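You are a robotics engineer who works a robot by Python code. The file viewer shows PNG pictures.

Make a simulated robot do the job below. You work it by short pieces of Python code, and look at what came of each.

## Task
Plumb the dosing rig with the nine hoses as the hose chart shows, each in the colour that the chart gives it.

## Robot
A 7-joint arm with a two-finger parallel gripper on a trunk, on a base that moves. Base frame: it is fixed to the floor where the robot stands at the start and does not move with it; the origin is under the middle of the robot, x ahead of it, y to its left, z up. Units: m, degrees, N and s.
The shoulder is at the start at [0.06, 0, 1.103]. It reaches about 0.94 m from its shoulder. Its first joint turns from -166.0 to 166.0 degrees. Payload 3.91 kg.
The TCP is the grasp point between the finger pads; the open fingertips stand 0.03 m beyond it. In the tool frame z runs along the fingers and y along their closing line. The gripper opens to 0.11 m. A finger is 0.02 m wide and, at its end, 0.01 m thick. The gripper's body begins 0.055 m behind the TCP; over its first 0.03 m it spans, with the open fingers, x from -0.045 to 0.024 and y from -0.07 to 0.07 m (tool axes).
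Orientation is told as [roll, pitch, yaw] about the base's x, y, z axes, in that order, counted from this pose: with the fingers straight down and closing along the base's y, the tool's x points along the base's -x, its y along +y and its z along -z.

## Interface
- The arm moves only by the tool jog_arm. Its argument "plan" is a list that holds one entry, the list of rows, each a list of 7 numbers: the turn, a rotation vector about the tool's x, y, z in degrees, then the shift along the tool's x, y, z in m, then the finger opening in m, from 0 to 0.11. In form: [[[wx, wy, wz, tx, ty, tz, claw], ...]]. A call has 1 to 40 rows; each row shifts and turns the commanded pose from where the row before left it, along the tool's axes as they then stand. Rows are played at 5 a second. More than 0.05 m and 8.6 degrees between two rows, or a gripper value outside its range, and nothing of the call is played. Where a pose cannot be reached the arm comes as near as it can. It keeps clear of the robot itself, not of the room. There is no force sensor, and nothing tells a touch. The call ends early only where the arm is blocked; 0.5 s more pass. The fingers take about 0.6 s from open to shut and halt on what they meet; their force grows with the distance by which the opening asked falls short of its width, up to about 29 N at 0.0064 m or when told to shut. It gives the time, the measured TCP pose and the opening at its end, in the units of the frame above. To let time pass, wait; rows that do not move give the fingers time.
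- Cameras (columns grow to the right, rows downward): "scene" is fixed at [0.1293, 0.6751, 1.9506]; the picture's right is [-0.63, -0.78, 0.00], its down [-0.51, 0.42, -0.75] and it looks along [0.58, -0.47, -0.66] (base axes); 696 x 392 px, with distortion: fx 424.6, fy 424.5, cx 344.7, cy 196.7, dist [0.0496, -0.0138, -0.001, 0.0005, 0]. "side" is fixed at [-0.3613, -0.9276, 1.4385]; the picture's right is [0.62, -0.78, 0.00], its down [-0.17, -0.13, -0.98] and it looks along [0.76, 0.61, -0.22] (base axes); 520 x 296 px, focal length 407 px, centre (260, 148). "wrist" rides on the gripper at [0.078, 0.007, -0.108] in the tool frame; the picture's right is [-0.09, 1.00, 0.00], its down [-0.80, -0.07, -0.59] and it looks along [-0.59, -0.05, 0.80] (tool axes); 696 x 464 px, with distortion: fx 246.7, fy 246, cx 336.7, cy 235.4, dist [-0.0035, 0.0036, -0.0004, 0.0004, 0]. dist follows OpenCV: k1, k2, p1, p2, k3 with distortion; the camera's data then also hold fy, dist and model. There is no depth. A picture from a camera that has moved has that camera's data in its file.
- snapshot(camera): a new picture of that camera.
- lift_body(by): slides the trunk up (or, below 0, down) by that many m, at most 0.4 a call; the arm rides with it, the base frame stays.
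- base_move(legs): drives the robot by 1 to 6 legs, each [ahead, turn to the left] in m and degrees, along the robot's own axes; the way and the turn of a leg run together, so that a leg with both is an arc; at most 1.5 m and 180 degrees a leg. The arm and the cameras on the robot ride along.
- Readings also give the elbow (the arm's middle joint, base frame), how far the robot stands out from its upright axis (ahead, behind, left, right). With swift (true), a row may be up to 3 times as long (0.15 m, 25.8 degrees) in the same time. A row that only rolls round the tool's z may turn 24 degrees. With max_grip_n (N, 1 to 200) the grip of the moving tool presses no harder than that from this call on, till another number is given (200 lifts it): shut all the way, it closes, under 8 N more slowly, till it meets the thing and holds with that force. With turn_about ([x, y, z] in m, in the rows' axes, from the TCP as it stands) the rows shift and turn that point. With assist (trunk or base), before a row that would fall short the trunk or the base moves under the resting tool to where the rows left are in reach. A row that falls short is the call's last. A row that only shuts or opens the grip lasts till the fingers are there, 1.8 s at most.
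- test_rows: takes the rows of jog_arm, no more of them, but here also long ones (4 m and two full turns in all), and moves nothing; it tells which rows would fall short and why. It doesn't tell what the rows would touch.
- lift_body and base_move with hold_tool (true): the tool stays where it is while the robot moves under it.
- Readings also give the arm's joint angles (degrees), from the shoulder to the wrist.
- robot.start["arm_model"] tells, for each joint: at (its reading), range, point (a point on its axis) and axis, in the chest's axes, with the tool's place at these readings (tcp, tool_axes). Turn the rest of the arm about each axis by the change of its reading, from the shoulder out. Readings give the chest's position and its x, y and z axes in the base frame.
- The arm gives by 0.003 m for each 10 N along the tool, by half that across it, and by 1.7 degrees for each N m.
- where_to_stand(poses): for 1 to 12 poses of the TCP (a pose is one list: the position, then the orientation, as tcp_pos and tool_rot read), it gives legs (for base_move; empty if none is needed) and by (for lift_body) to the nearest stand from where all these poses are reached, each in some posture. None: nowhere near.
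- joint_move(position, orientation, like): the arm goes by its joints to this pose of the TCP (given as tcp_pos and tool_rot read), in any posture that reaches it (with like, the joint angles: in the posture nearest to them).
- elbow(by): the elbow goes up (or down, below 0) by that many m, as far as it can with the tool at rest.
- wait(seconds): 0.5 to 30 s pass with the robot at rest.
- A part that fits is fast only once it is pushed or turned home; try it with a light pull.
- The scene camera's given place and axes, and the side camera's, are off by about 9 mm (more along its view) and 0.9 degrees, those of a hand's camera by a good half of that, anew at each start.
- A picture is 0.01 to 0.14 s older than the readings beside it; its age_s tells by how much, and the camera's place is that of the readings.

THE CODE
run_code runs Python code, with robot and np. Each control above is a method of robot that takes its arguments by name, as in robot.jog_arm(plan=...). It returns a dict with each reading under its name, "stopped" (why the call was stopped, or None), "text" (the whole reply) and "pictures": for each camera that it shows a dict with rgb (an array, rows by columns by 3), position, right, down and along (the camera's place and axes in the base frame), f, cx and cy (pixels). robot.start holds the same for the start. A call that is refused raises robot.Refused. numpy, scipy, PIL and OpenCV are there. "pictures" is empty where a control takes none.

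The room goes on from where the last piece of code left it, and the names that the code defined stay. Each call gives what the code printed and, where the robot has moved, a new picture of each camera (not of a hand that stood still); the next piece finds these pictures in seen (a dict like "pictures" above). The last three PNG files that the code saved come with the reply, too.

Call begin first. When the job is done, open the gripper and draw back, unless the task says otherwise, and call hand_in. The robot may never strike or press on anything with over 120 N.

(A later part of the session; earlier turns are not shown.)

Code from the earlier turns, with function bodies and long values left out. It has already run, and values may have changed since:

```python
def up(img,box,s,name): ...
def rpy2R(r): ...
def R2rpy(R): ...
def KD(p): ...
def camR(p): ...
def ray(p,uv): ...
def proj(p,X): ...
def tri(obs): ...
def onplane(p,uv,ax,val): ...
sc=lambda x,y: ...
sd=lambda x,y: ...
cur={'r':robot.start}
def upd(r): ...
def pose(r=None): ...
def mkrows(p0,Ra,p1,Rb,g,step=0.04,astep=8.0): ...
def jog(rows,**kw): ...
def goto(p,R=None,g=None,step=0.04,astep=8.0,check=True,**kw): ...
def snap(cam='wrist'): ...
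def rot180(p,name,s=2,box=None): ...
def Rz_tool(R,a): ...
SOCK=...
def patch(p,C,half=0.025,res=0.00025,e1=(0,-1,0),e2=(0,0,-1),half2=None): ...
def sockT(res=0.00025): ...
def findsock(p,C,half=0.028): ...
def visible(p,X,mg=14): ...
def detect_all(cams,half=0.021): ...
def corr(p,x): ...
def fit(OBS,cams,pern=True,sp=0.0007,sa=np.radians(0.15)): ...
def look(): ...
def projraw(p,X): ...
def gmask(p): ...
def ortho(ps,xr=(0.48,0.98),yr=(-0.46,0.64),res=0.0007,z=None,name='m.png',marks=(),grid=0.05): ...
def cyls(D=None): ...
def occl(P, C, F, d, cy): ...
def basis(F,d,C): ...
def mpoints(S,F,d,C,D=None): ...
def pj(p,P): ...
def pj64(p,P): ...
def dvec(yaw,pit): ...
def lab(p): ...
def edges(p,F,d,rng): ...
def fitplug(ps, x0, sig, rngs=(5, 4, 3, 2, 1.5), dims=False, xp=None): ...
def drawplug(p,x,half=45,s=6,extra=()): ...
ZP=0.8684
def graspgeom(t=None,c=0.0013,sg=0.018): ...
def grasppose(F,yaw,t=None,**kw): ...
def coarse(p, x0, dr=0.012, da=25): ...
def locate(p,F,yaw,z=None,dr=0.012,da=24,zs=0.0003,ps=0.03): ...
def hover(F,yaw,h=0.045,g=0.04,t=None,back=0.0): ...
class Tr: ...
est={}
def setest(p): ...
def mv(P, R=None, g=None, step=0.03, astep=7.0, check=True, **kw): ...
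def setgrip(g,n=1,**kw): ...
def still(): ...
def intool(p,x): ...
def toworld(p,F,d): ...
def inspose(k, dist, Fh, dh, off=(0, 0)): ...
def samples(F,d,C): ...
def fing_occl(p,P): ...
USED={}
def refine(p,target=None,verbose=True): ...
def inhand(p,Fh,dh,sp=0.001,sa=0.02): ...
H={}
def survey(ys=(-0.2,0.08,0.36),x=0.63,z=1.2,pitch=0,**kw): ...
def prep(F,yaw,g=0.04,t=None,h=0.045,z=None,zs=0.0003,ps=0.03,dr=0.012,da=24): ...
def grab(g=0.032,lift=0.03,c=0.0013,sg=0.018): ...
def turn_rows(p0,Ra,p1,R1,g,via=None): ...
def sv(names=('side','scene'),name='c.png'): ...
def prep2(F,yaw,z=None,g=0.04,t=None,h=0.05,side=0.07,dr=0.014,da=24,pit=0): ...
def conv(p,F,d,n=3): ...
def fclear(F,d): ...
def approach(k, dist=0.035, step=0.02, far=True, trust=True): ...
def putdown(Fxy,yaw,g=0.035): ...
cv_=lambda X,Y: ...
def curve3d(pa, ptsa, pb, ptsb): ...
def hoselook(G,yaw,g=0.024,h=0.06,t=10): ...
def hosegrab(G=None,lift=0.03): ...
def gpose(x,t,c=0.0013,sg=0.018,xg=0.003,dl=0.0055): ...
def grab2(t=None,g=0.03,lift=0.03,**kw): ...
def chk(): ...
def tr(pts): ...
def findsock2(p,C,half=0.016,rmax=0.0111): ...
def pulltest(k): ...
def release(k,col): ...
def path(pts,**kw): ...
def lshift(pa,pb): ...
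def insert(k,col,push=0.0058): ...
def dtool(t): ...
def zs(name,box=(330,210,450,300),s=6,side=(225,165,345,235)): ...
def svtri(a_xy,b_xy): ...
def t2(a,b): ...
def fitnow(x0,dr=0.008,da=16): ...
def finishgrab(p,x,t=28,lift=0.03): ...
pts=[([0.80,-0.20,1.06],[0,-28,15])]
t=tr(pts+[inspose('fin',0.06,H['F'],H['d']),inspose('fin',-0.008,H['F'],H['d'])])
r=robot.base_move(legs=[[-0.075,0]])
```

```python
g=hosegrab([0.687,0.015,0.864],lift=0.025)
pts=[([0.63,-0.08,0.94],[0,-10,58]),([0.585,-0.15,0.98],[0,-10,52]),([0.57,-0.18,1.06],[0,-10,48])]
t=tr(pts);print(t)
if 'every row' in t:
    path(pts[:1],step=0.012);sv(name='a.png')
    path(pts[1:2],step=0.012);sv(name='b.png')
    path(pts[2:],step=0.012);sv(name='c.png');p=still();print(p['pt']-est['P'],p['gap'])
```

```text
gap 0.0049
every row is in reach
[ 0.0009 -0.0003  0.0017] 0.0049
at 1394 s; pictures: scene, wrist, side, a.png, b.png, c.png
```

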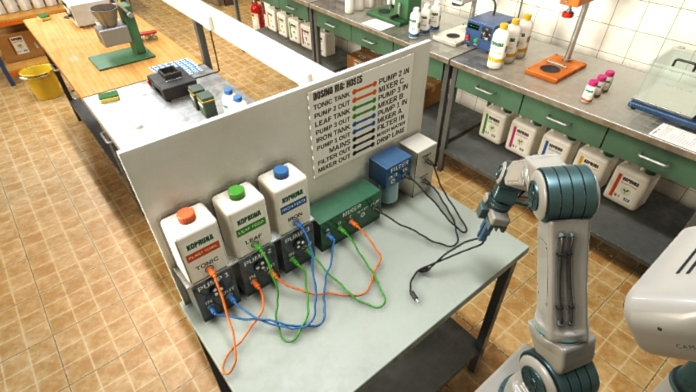

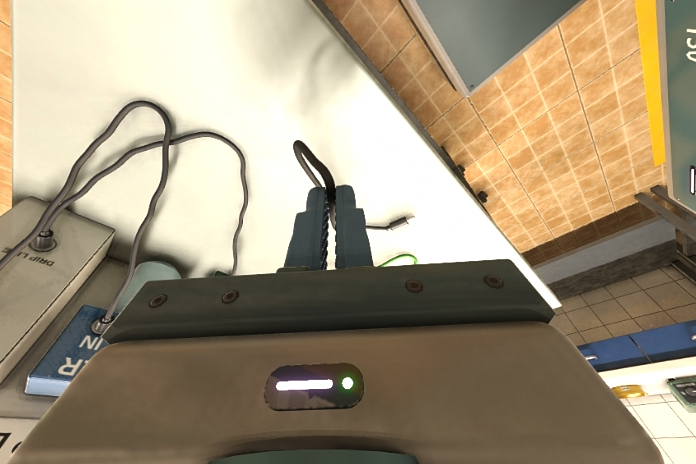

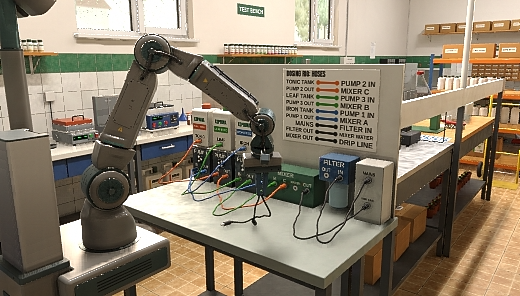

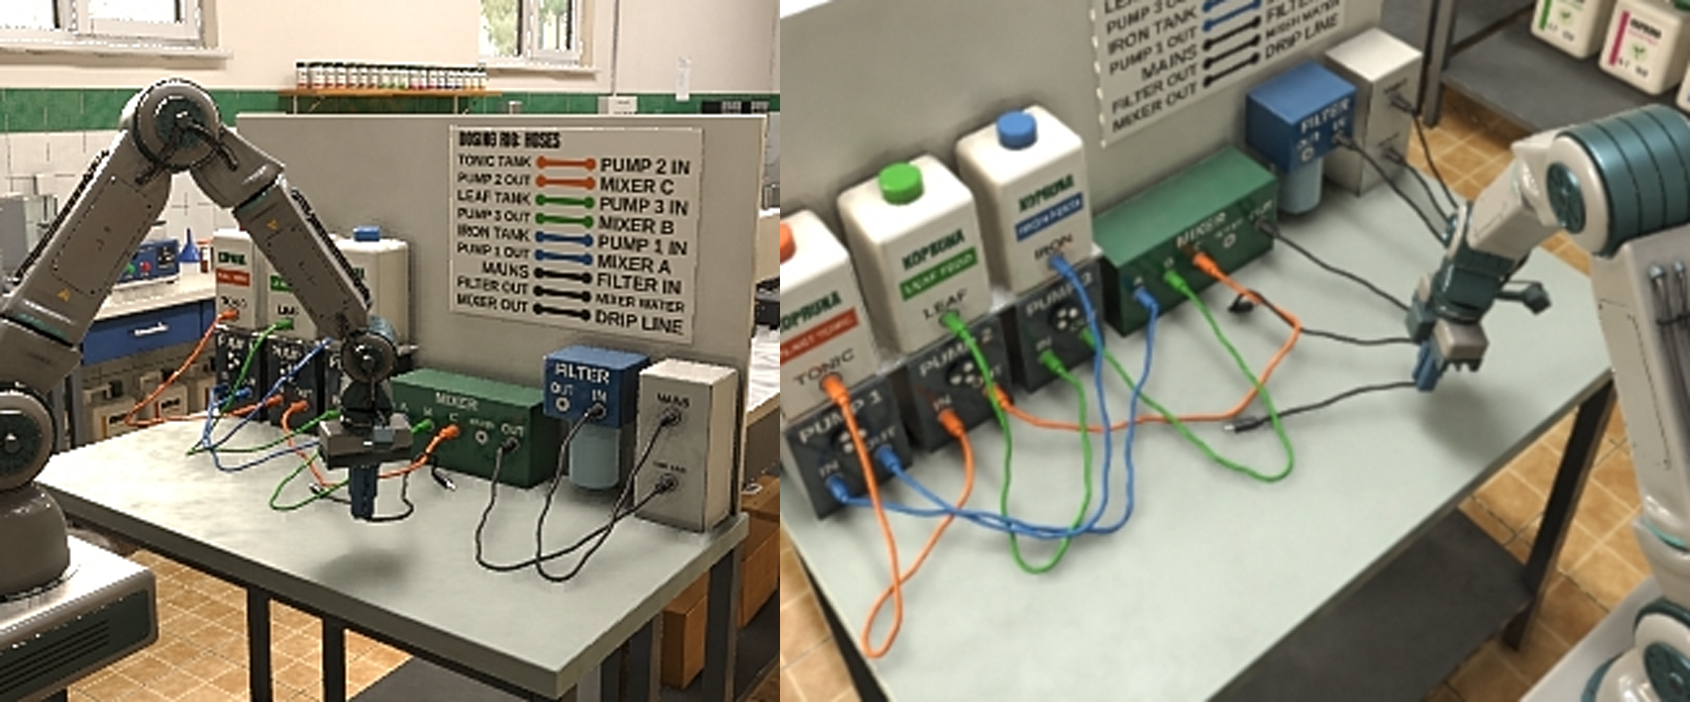

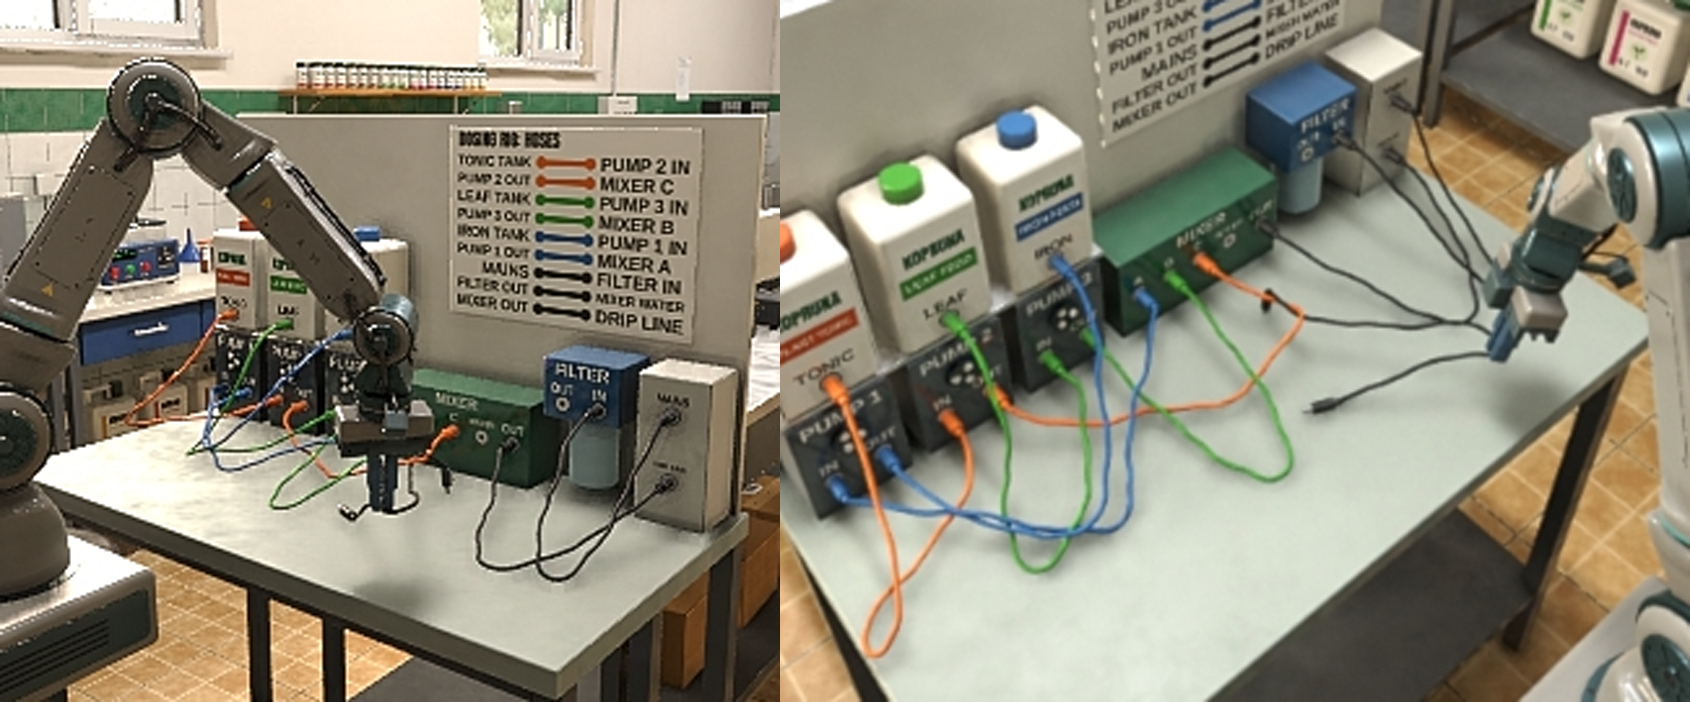

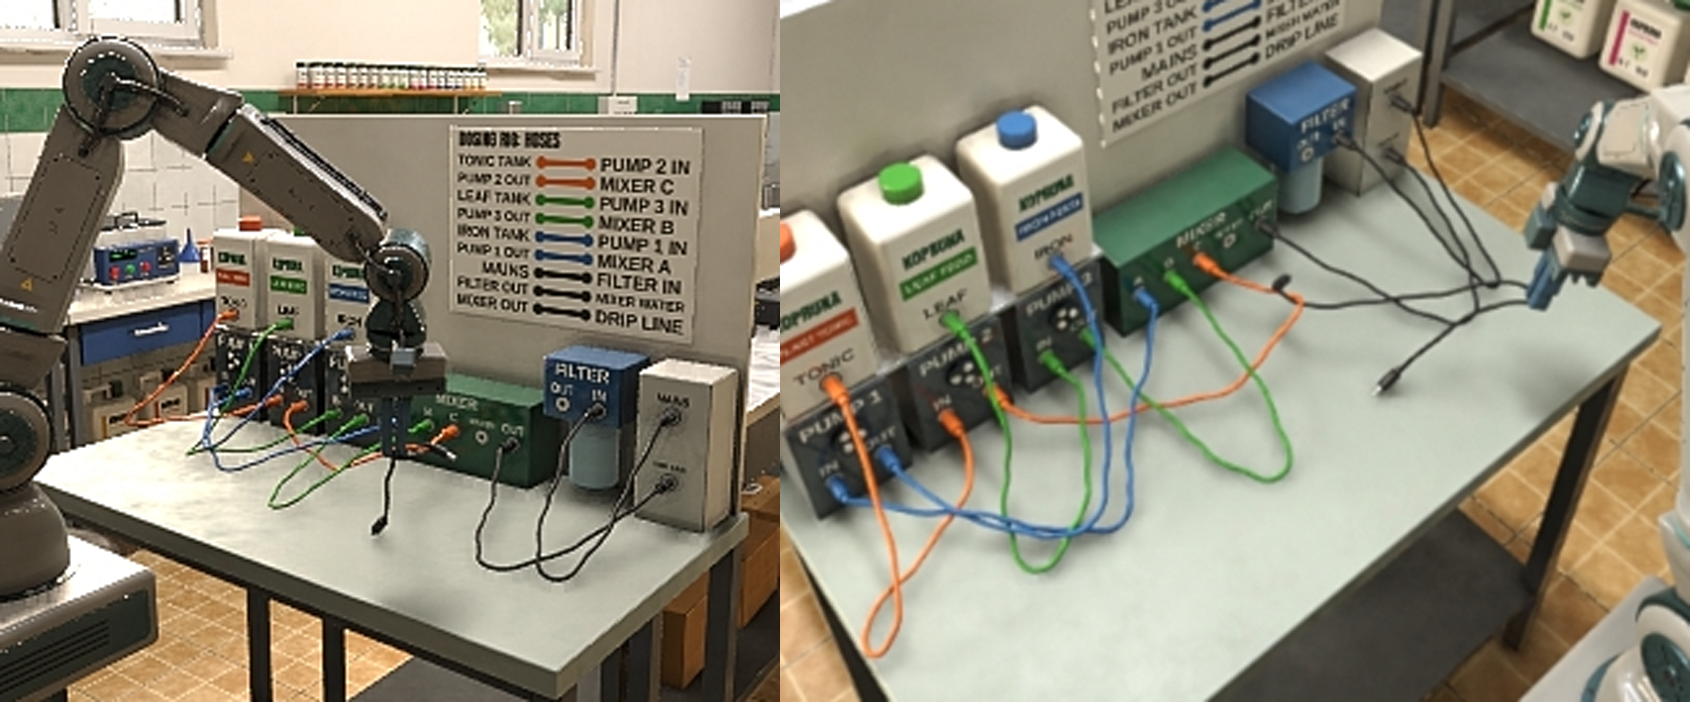

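```python
sv(name='c.png');zs('a.png',box=(380,215,500,315),side=(200,170,310,245))
```

```text
at 1394 s; pictures: c.png, a.png
```

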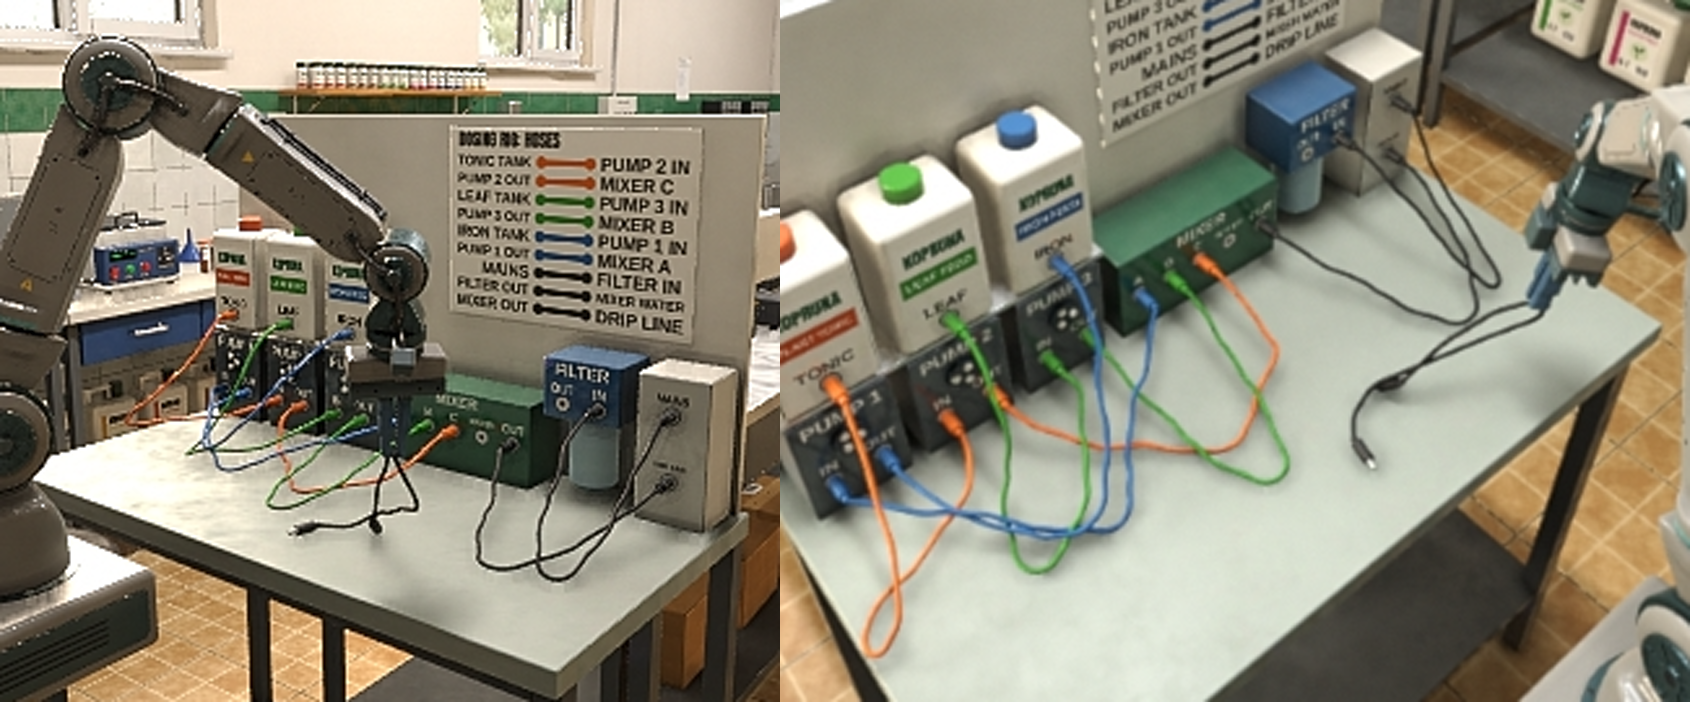

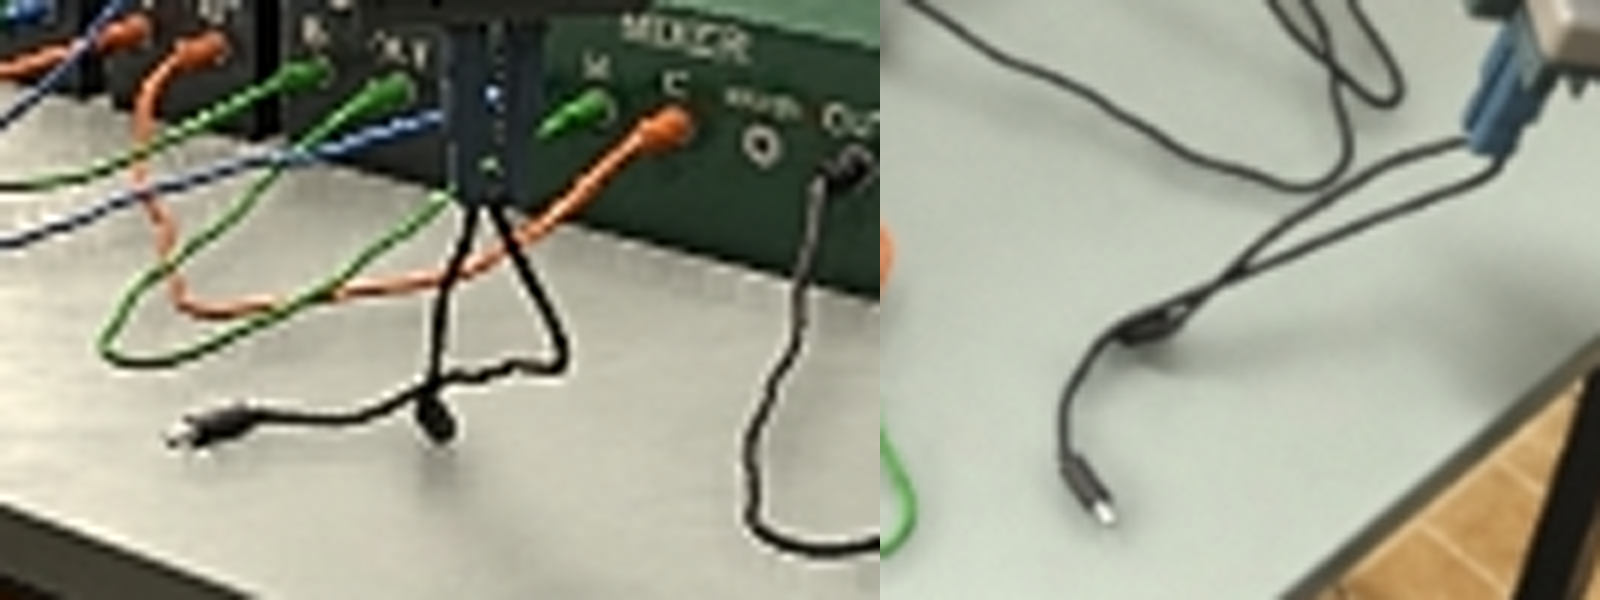

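```python
pts=[([0.59,-0.22,1.0],[0,-10,70]),([0.595,-0.27,0.93],[0,-10,82]),([0.595,-0.285,0.897],[0,-10,85])]
t=tr(pts);print(t)
if 'every row' in t:
    path(pts,step=0.012);sv(name='c.png')
```

```text
every row is in reach
at 1398 s; pictures: scene, wrist, side, c.png
```

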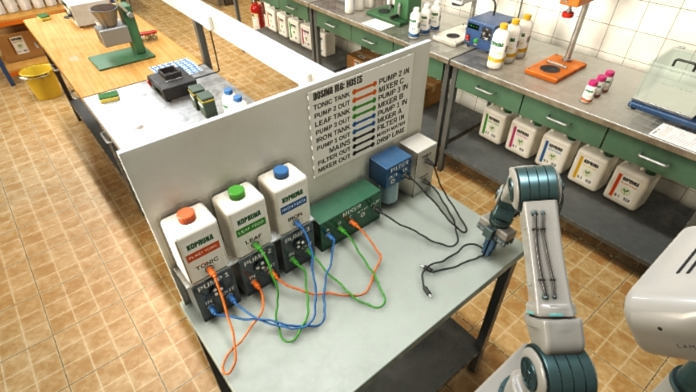

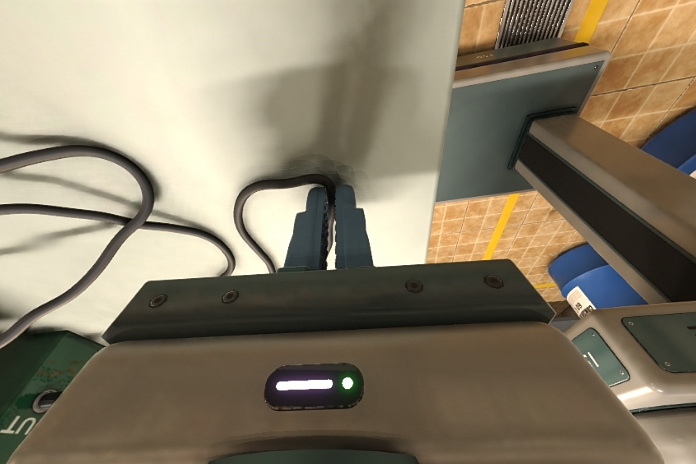

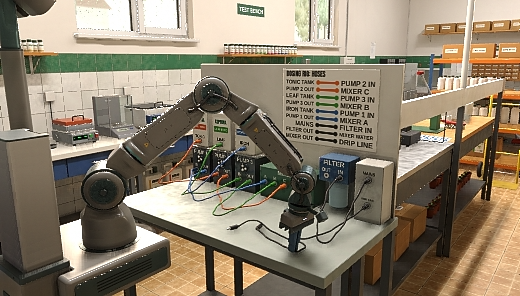

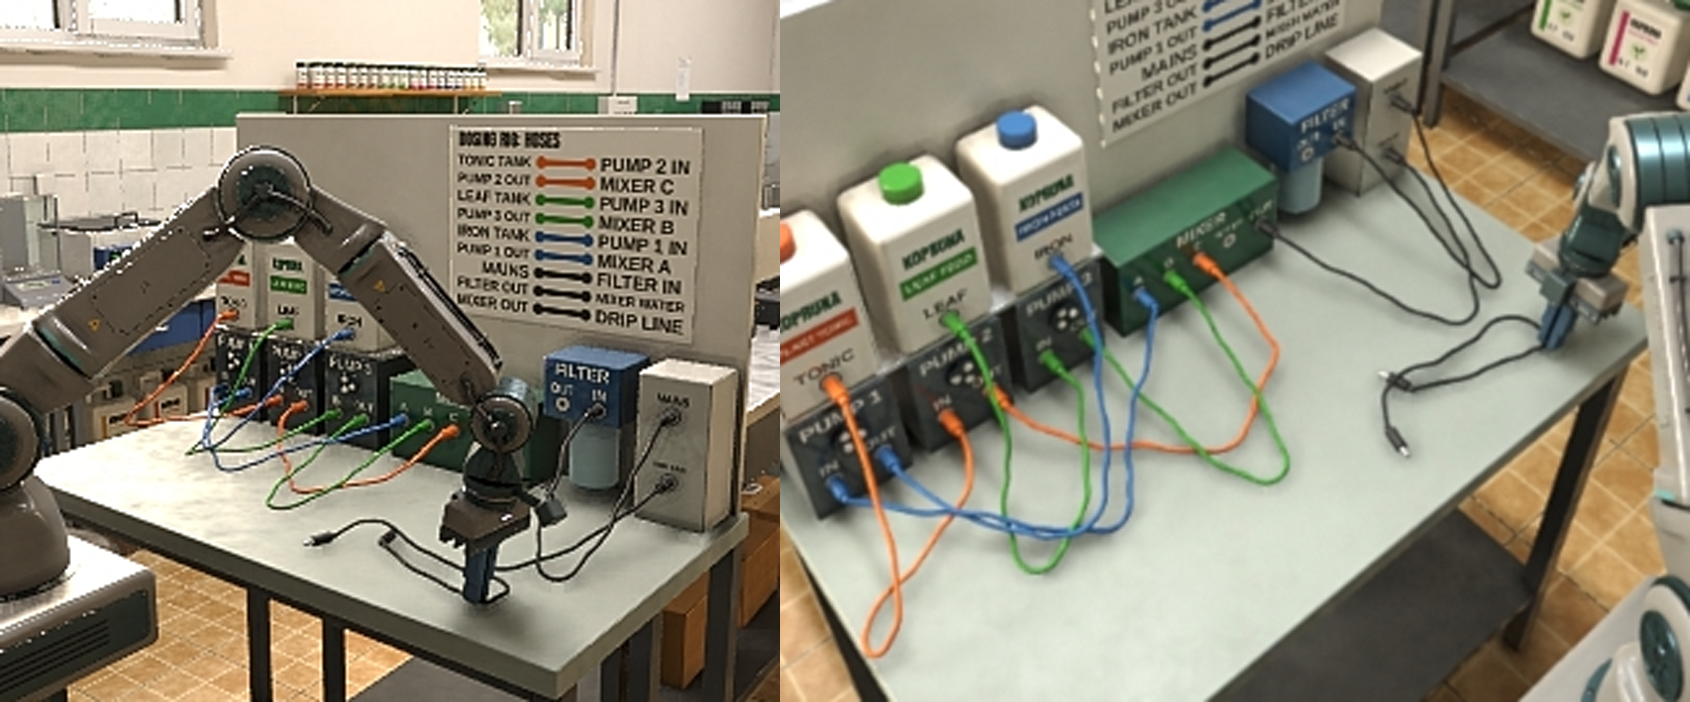

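```python
mv(est['P']+[0,0,-0.003],step=0.003);setgrip(0.012);mv(est['P']+[0,0,0.06],step=0.012)
goto([0.62,-0.2,1.06],[0,-5,40],g=0.1);goto([0.64,-0.10,1.08],[0,3,0]);p=still();ortho([p],(0.51,0.78),(-0.36,0.12),0.0004,name='a.png');sv()
```

```text
at 1405 s; pictures: scene, wrist, side, a.png, c.png
```

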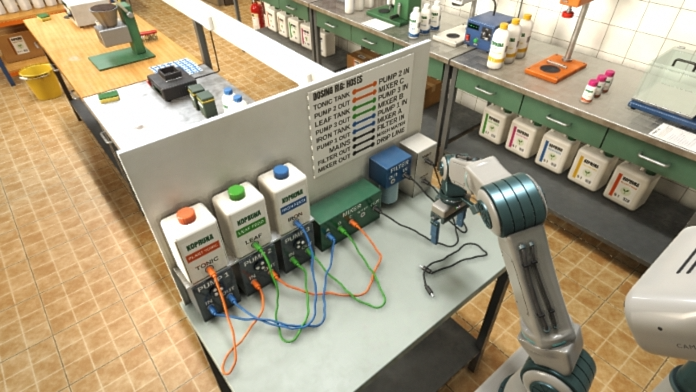

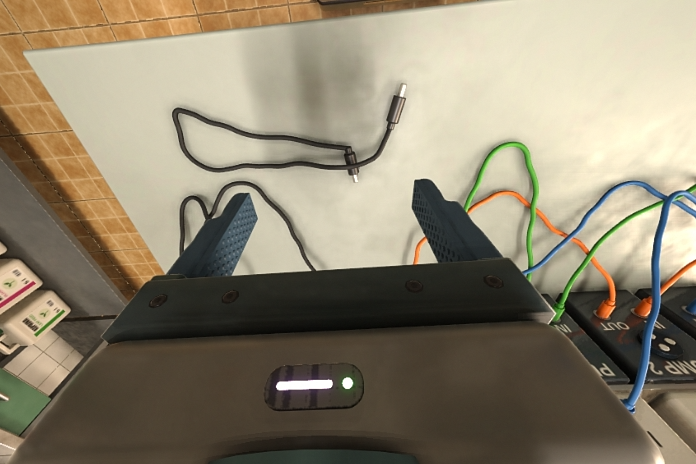

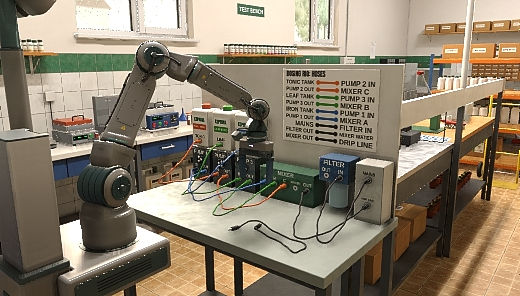

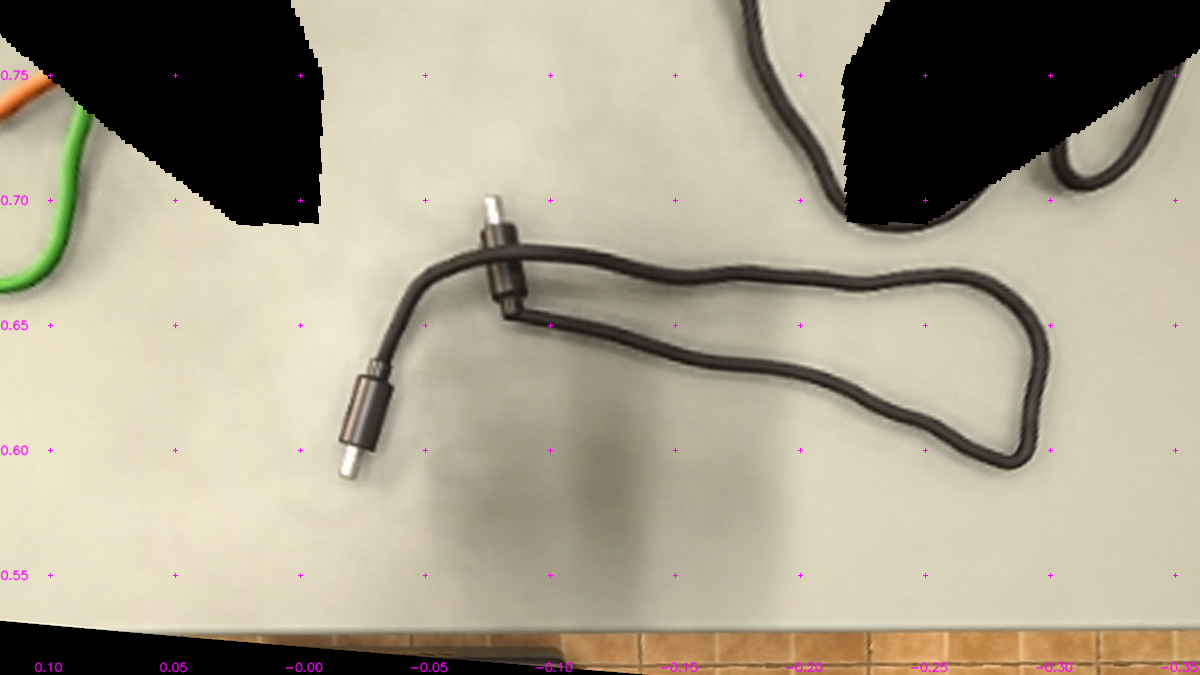

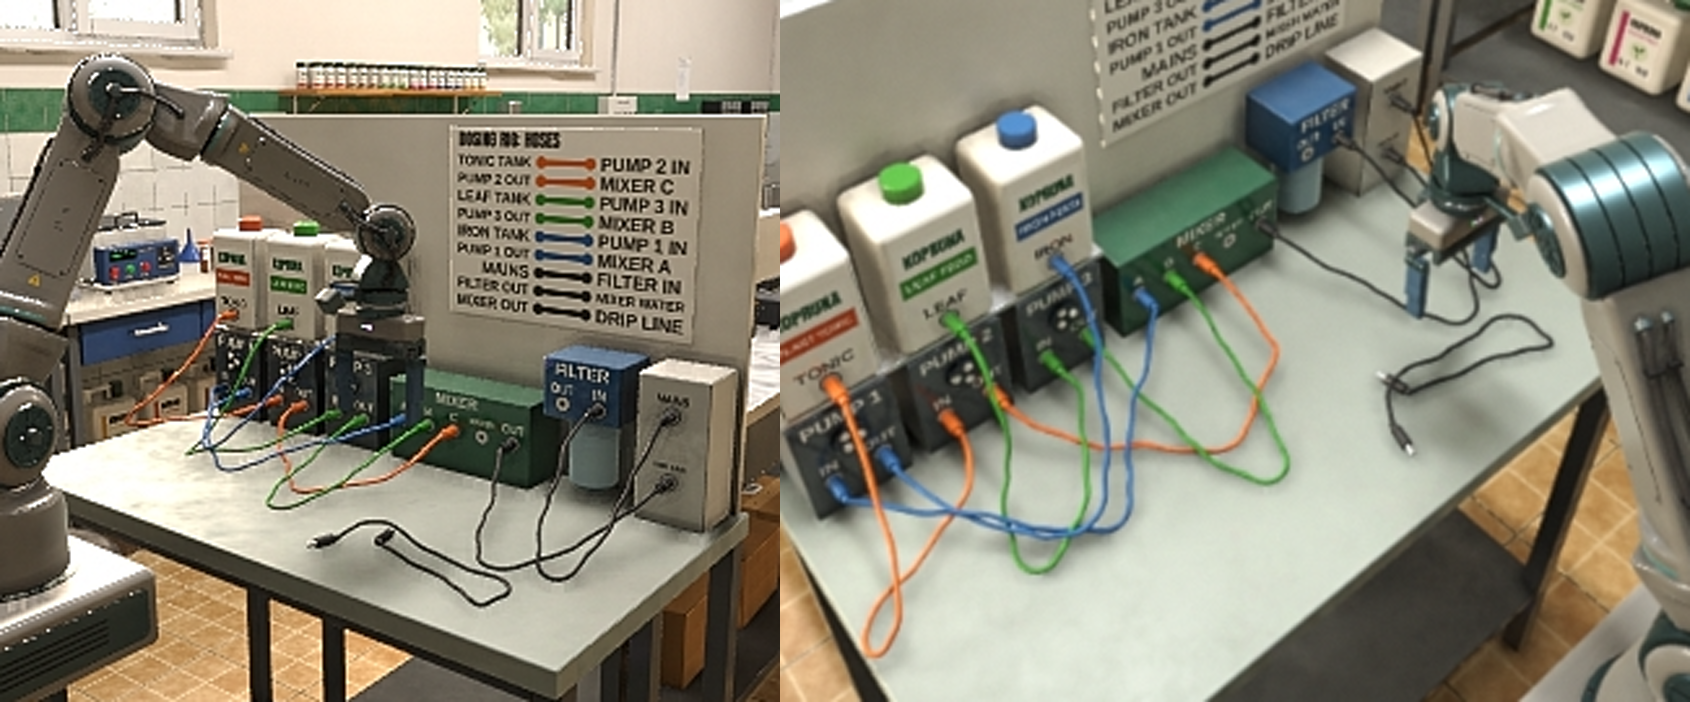

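```python
goto([0.60,-0.055,1.0],[0,0,0],g=0.0)
goto([0.60,-0.055,0.94],[0,0,0]);p=still();setest(p)
x1=coarse(p,np.array([0.603,-0.023,ZP,np.radians(164),0]),0.012,20);xx,q,n=fitplug([p],x1,[.01,.01,.0003,.3,.05],rngs=(3,2,1.5));print(xx[:3],np.degrees(xx[3:]),q)
if q>0.6:
    B=xx[:3]-0.035*dvec(xx[3],0);print(B);z=0.8945
    mv([B[0]-0.036,B[1]-0.02,z],step=0.01)
    mv([B[0]-0.036,B[1]+0.0,z],step=0.005);mv([B[0]-0.032,B[1]+0.016,z],step=0.005);mv([B[0]-0.02,B[1]+0.026,z],step=0.005)
    mv([B[0]-0.026,B[1]+0.022,0.93],step=0.01);mv([B[0]-0.01,B[1]-0.05,0.98],step=0.02,g=0.06);p=still()
    ortho([p],(0.55,0.74),(-0.16,0.08),0.0003,name='a.png',grid=0.02)
```

```text
[ 0.6019 -0.0202  0.8684] [164.83     3.7563] 0.8071720600128174
[ 0.6357 -0.0293  0.8684]
at 1416 s; pictures: scene, wrist, side, a.png
```

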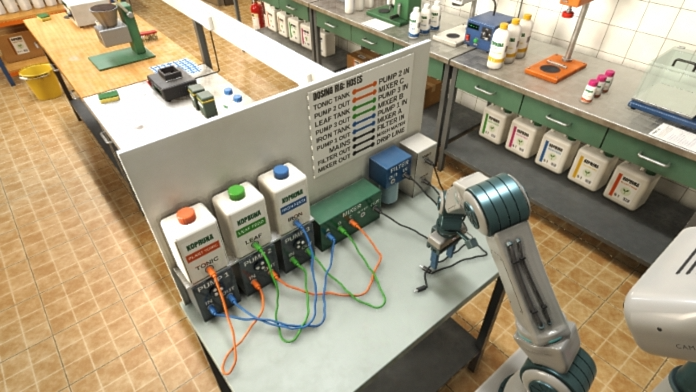

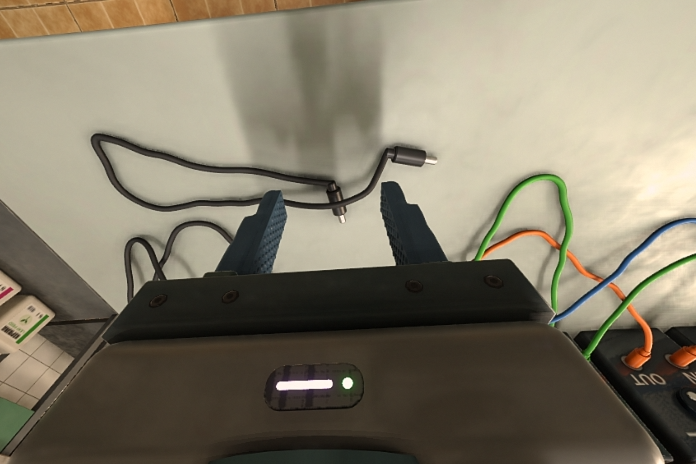

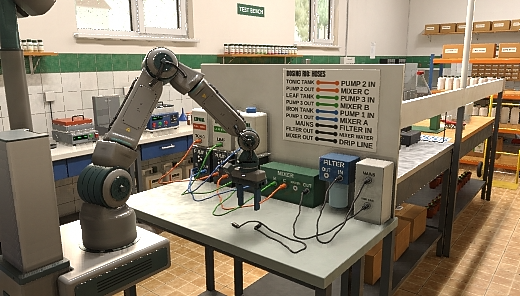

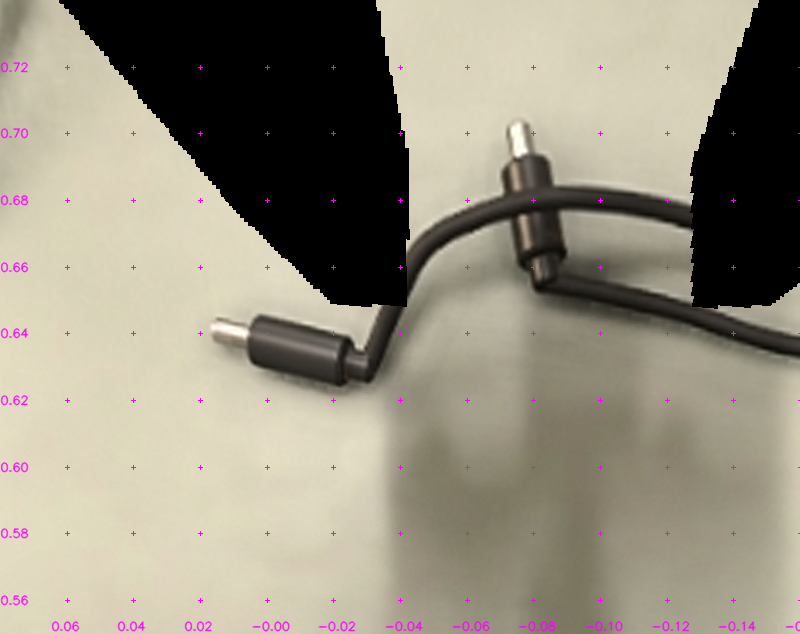

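```python
goto([0.63,-0.03,1.03],[0,-15,40],g=0.04)
q=prep([0.638,0.004],77,ps=0.08)
if q>0.6:
    ok=grab(g=0.03);print(ok);sv()
```

```text
plug [0.6372 0.0031 0.8683] [76.0626 -1.0916] q 0.81 n 58 [18.8, 33.2, -8.5, 117.0, 45.6, 47.3, -139.9]
 before closing [-12.9  -0.6  36. ] [-0.878   0.0075  0.4786] q 0.80
 inhand [-13.1   0.2  35.2] tilt 27.9 yaw 0.2 q 0.53 n 42
 gap 0.0136 0.0136
True
at 1425 s; pictures: scene, wrist, side, a.png, b.png, c.png
```

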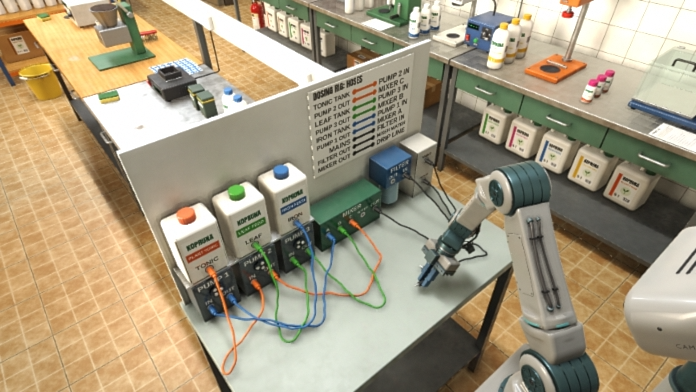

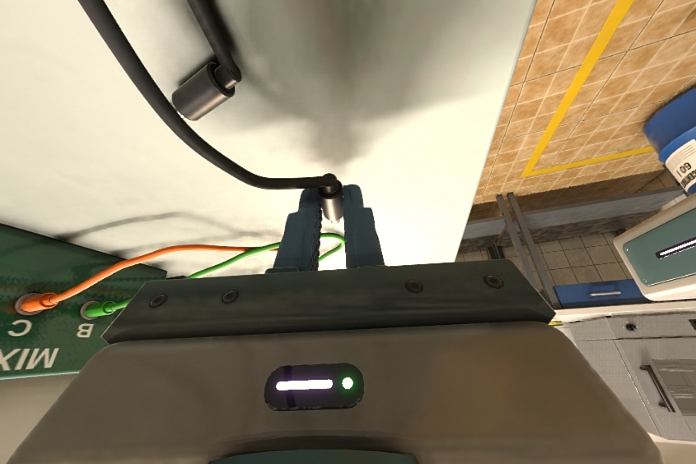

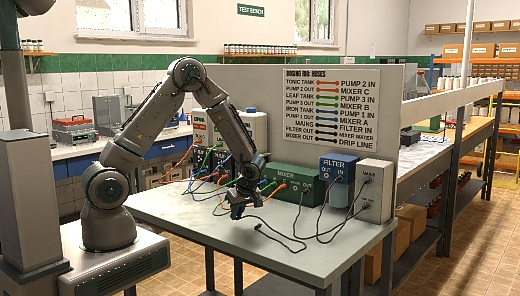

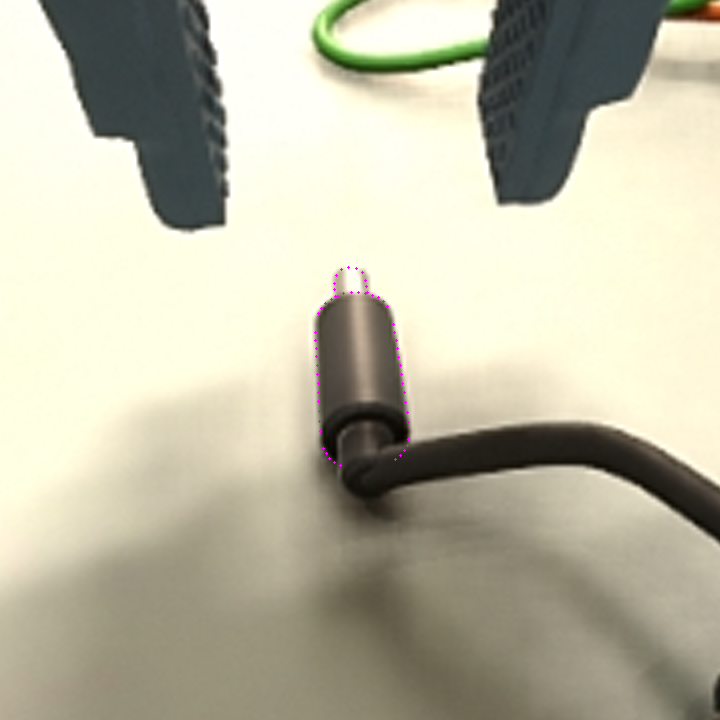

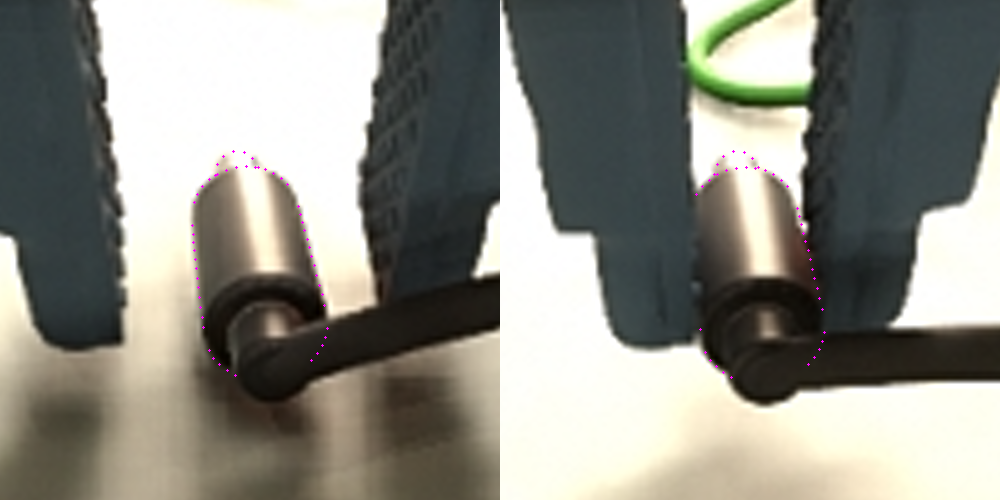

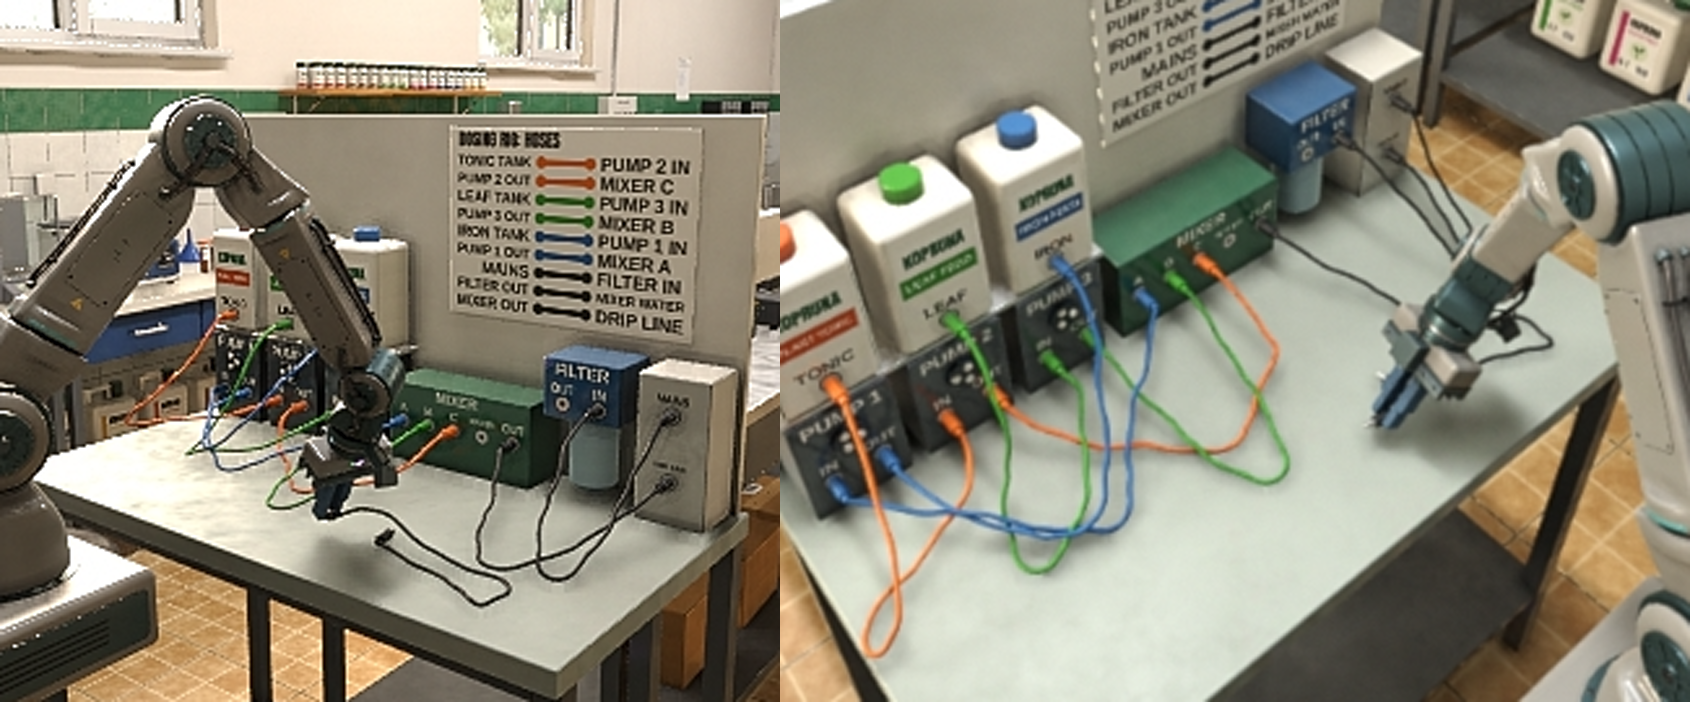

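```python
pts=[([0.69,0.02,1.0],[0,-28,68]),([0.77,0.0,1.02],[0,-28,40]),([0.83,-0.04,0.985],[0,-28,8])]
t=tr(pts+[inspose('W',0.06,H['F'],H['d']),inspose('W',-0.008,H['F'],H['d'])]);print(t)
if 'every row' in t:
    path(pts[:2],step=0.015);sv(name='a.png');path(pts[2:],step=0.015);chk();sv()
```

```text
every row is in reach
dev [-2.2 -1.3  0.8] gap 0.0136
 inhand [-13.3   0.4  35.3] tilt 27.8 yaw 0.1 q 0.63 n 41
at 1431 s; pictures: scene, wrist, side, a.png, c.png
```

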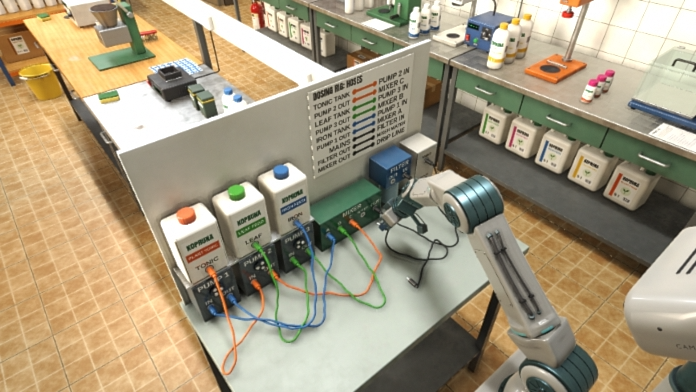

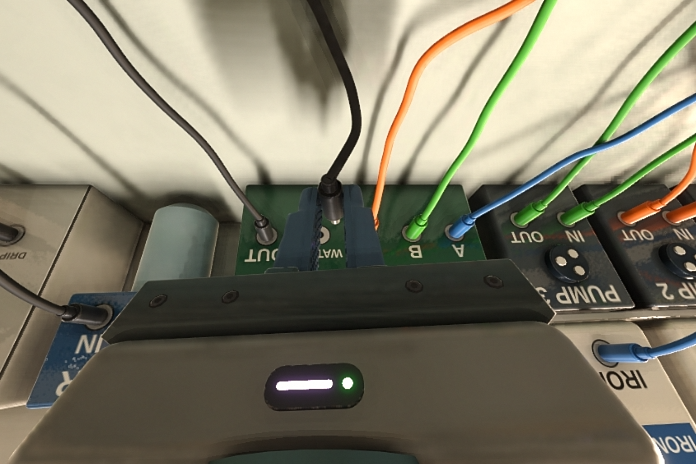

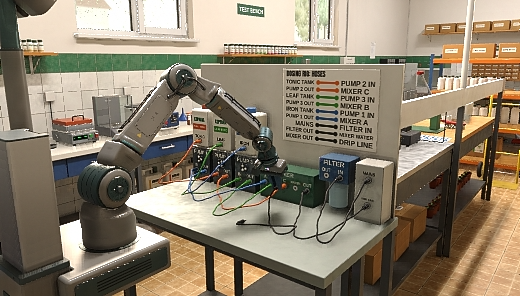

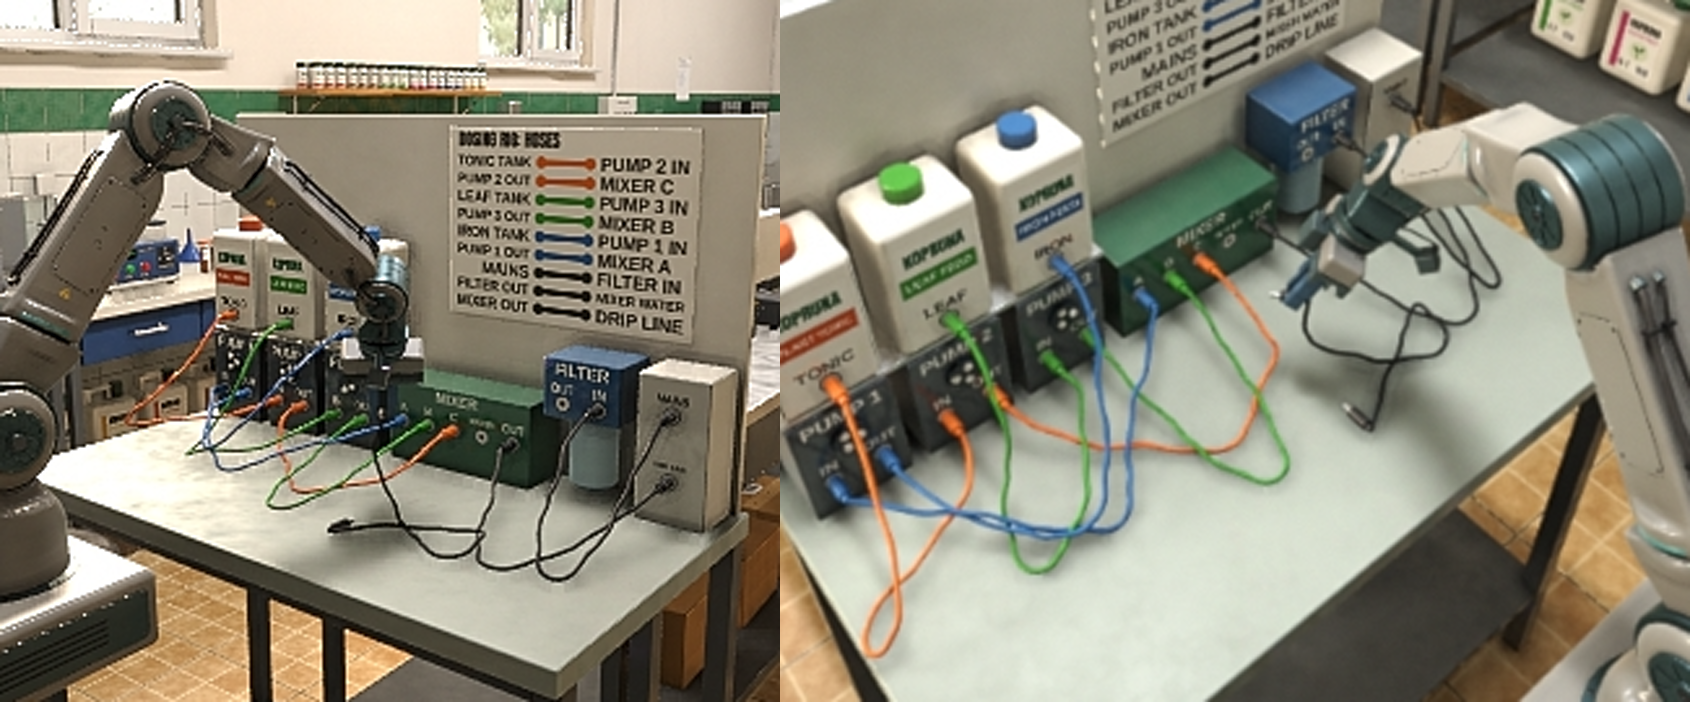

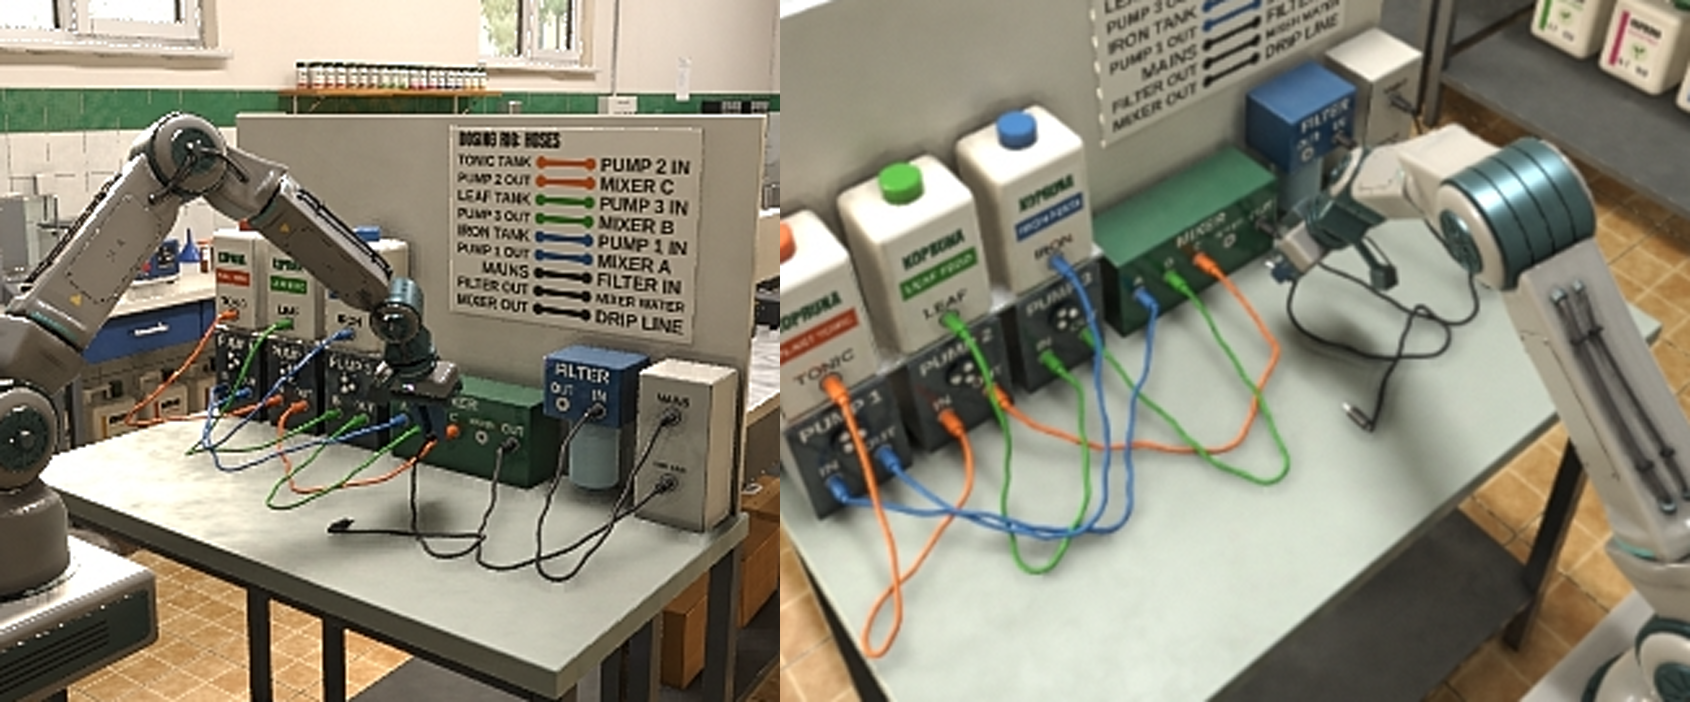

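```python
print(SOCK['W'],SOCK['fout'],USED)
approach('W')
```

```text
[ 0.9539 -0.047   0.9313] [ 0.9546 -0.187   1.0094] {'C': 'orange', 'p2in': 'orange', 'p2out': 'orange', 'leaf': 'green', 'p3in': 'green', 'drip': 'black', 'p3out': 'green', 'B': 'green', 'A': 'blue', 'p1out': 'blue', 'iron': 'blue', 'p1in': 'blue', 'tonic': 'orange', 'MO': 'black', 'mains': 'black', 'fin': 'black'}
 conv [-13.6   0.4  35.7] tilt 27.6 yaw 0.2 q 0.60 n 41 clear 5.8
 refine [ 0.  -0.2  0.1] [-0.   -0.   -0.01] [('W', 0.0)]
 conv [-14.3   0.1  36.9] tilt 28.4 yaw -0.2 q 0.59 n 41 clear 7.1
 use [-13.7   0.3  35.8] F0 [-12.9   0.2  36. ]
at 1434 s; pictures: scene, wrist, side, b.png
```

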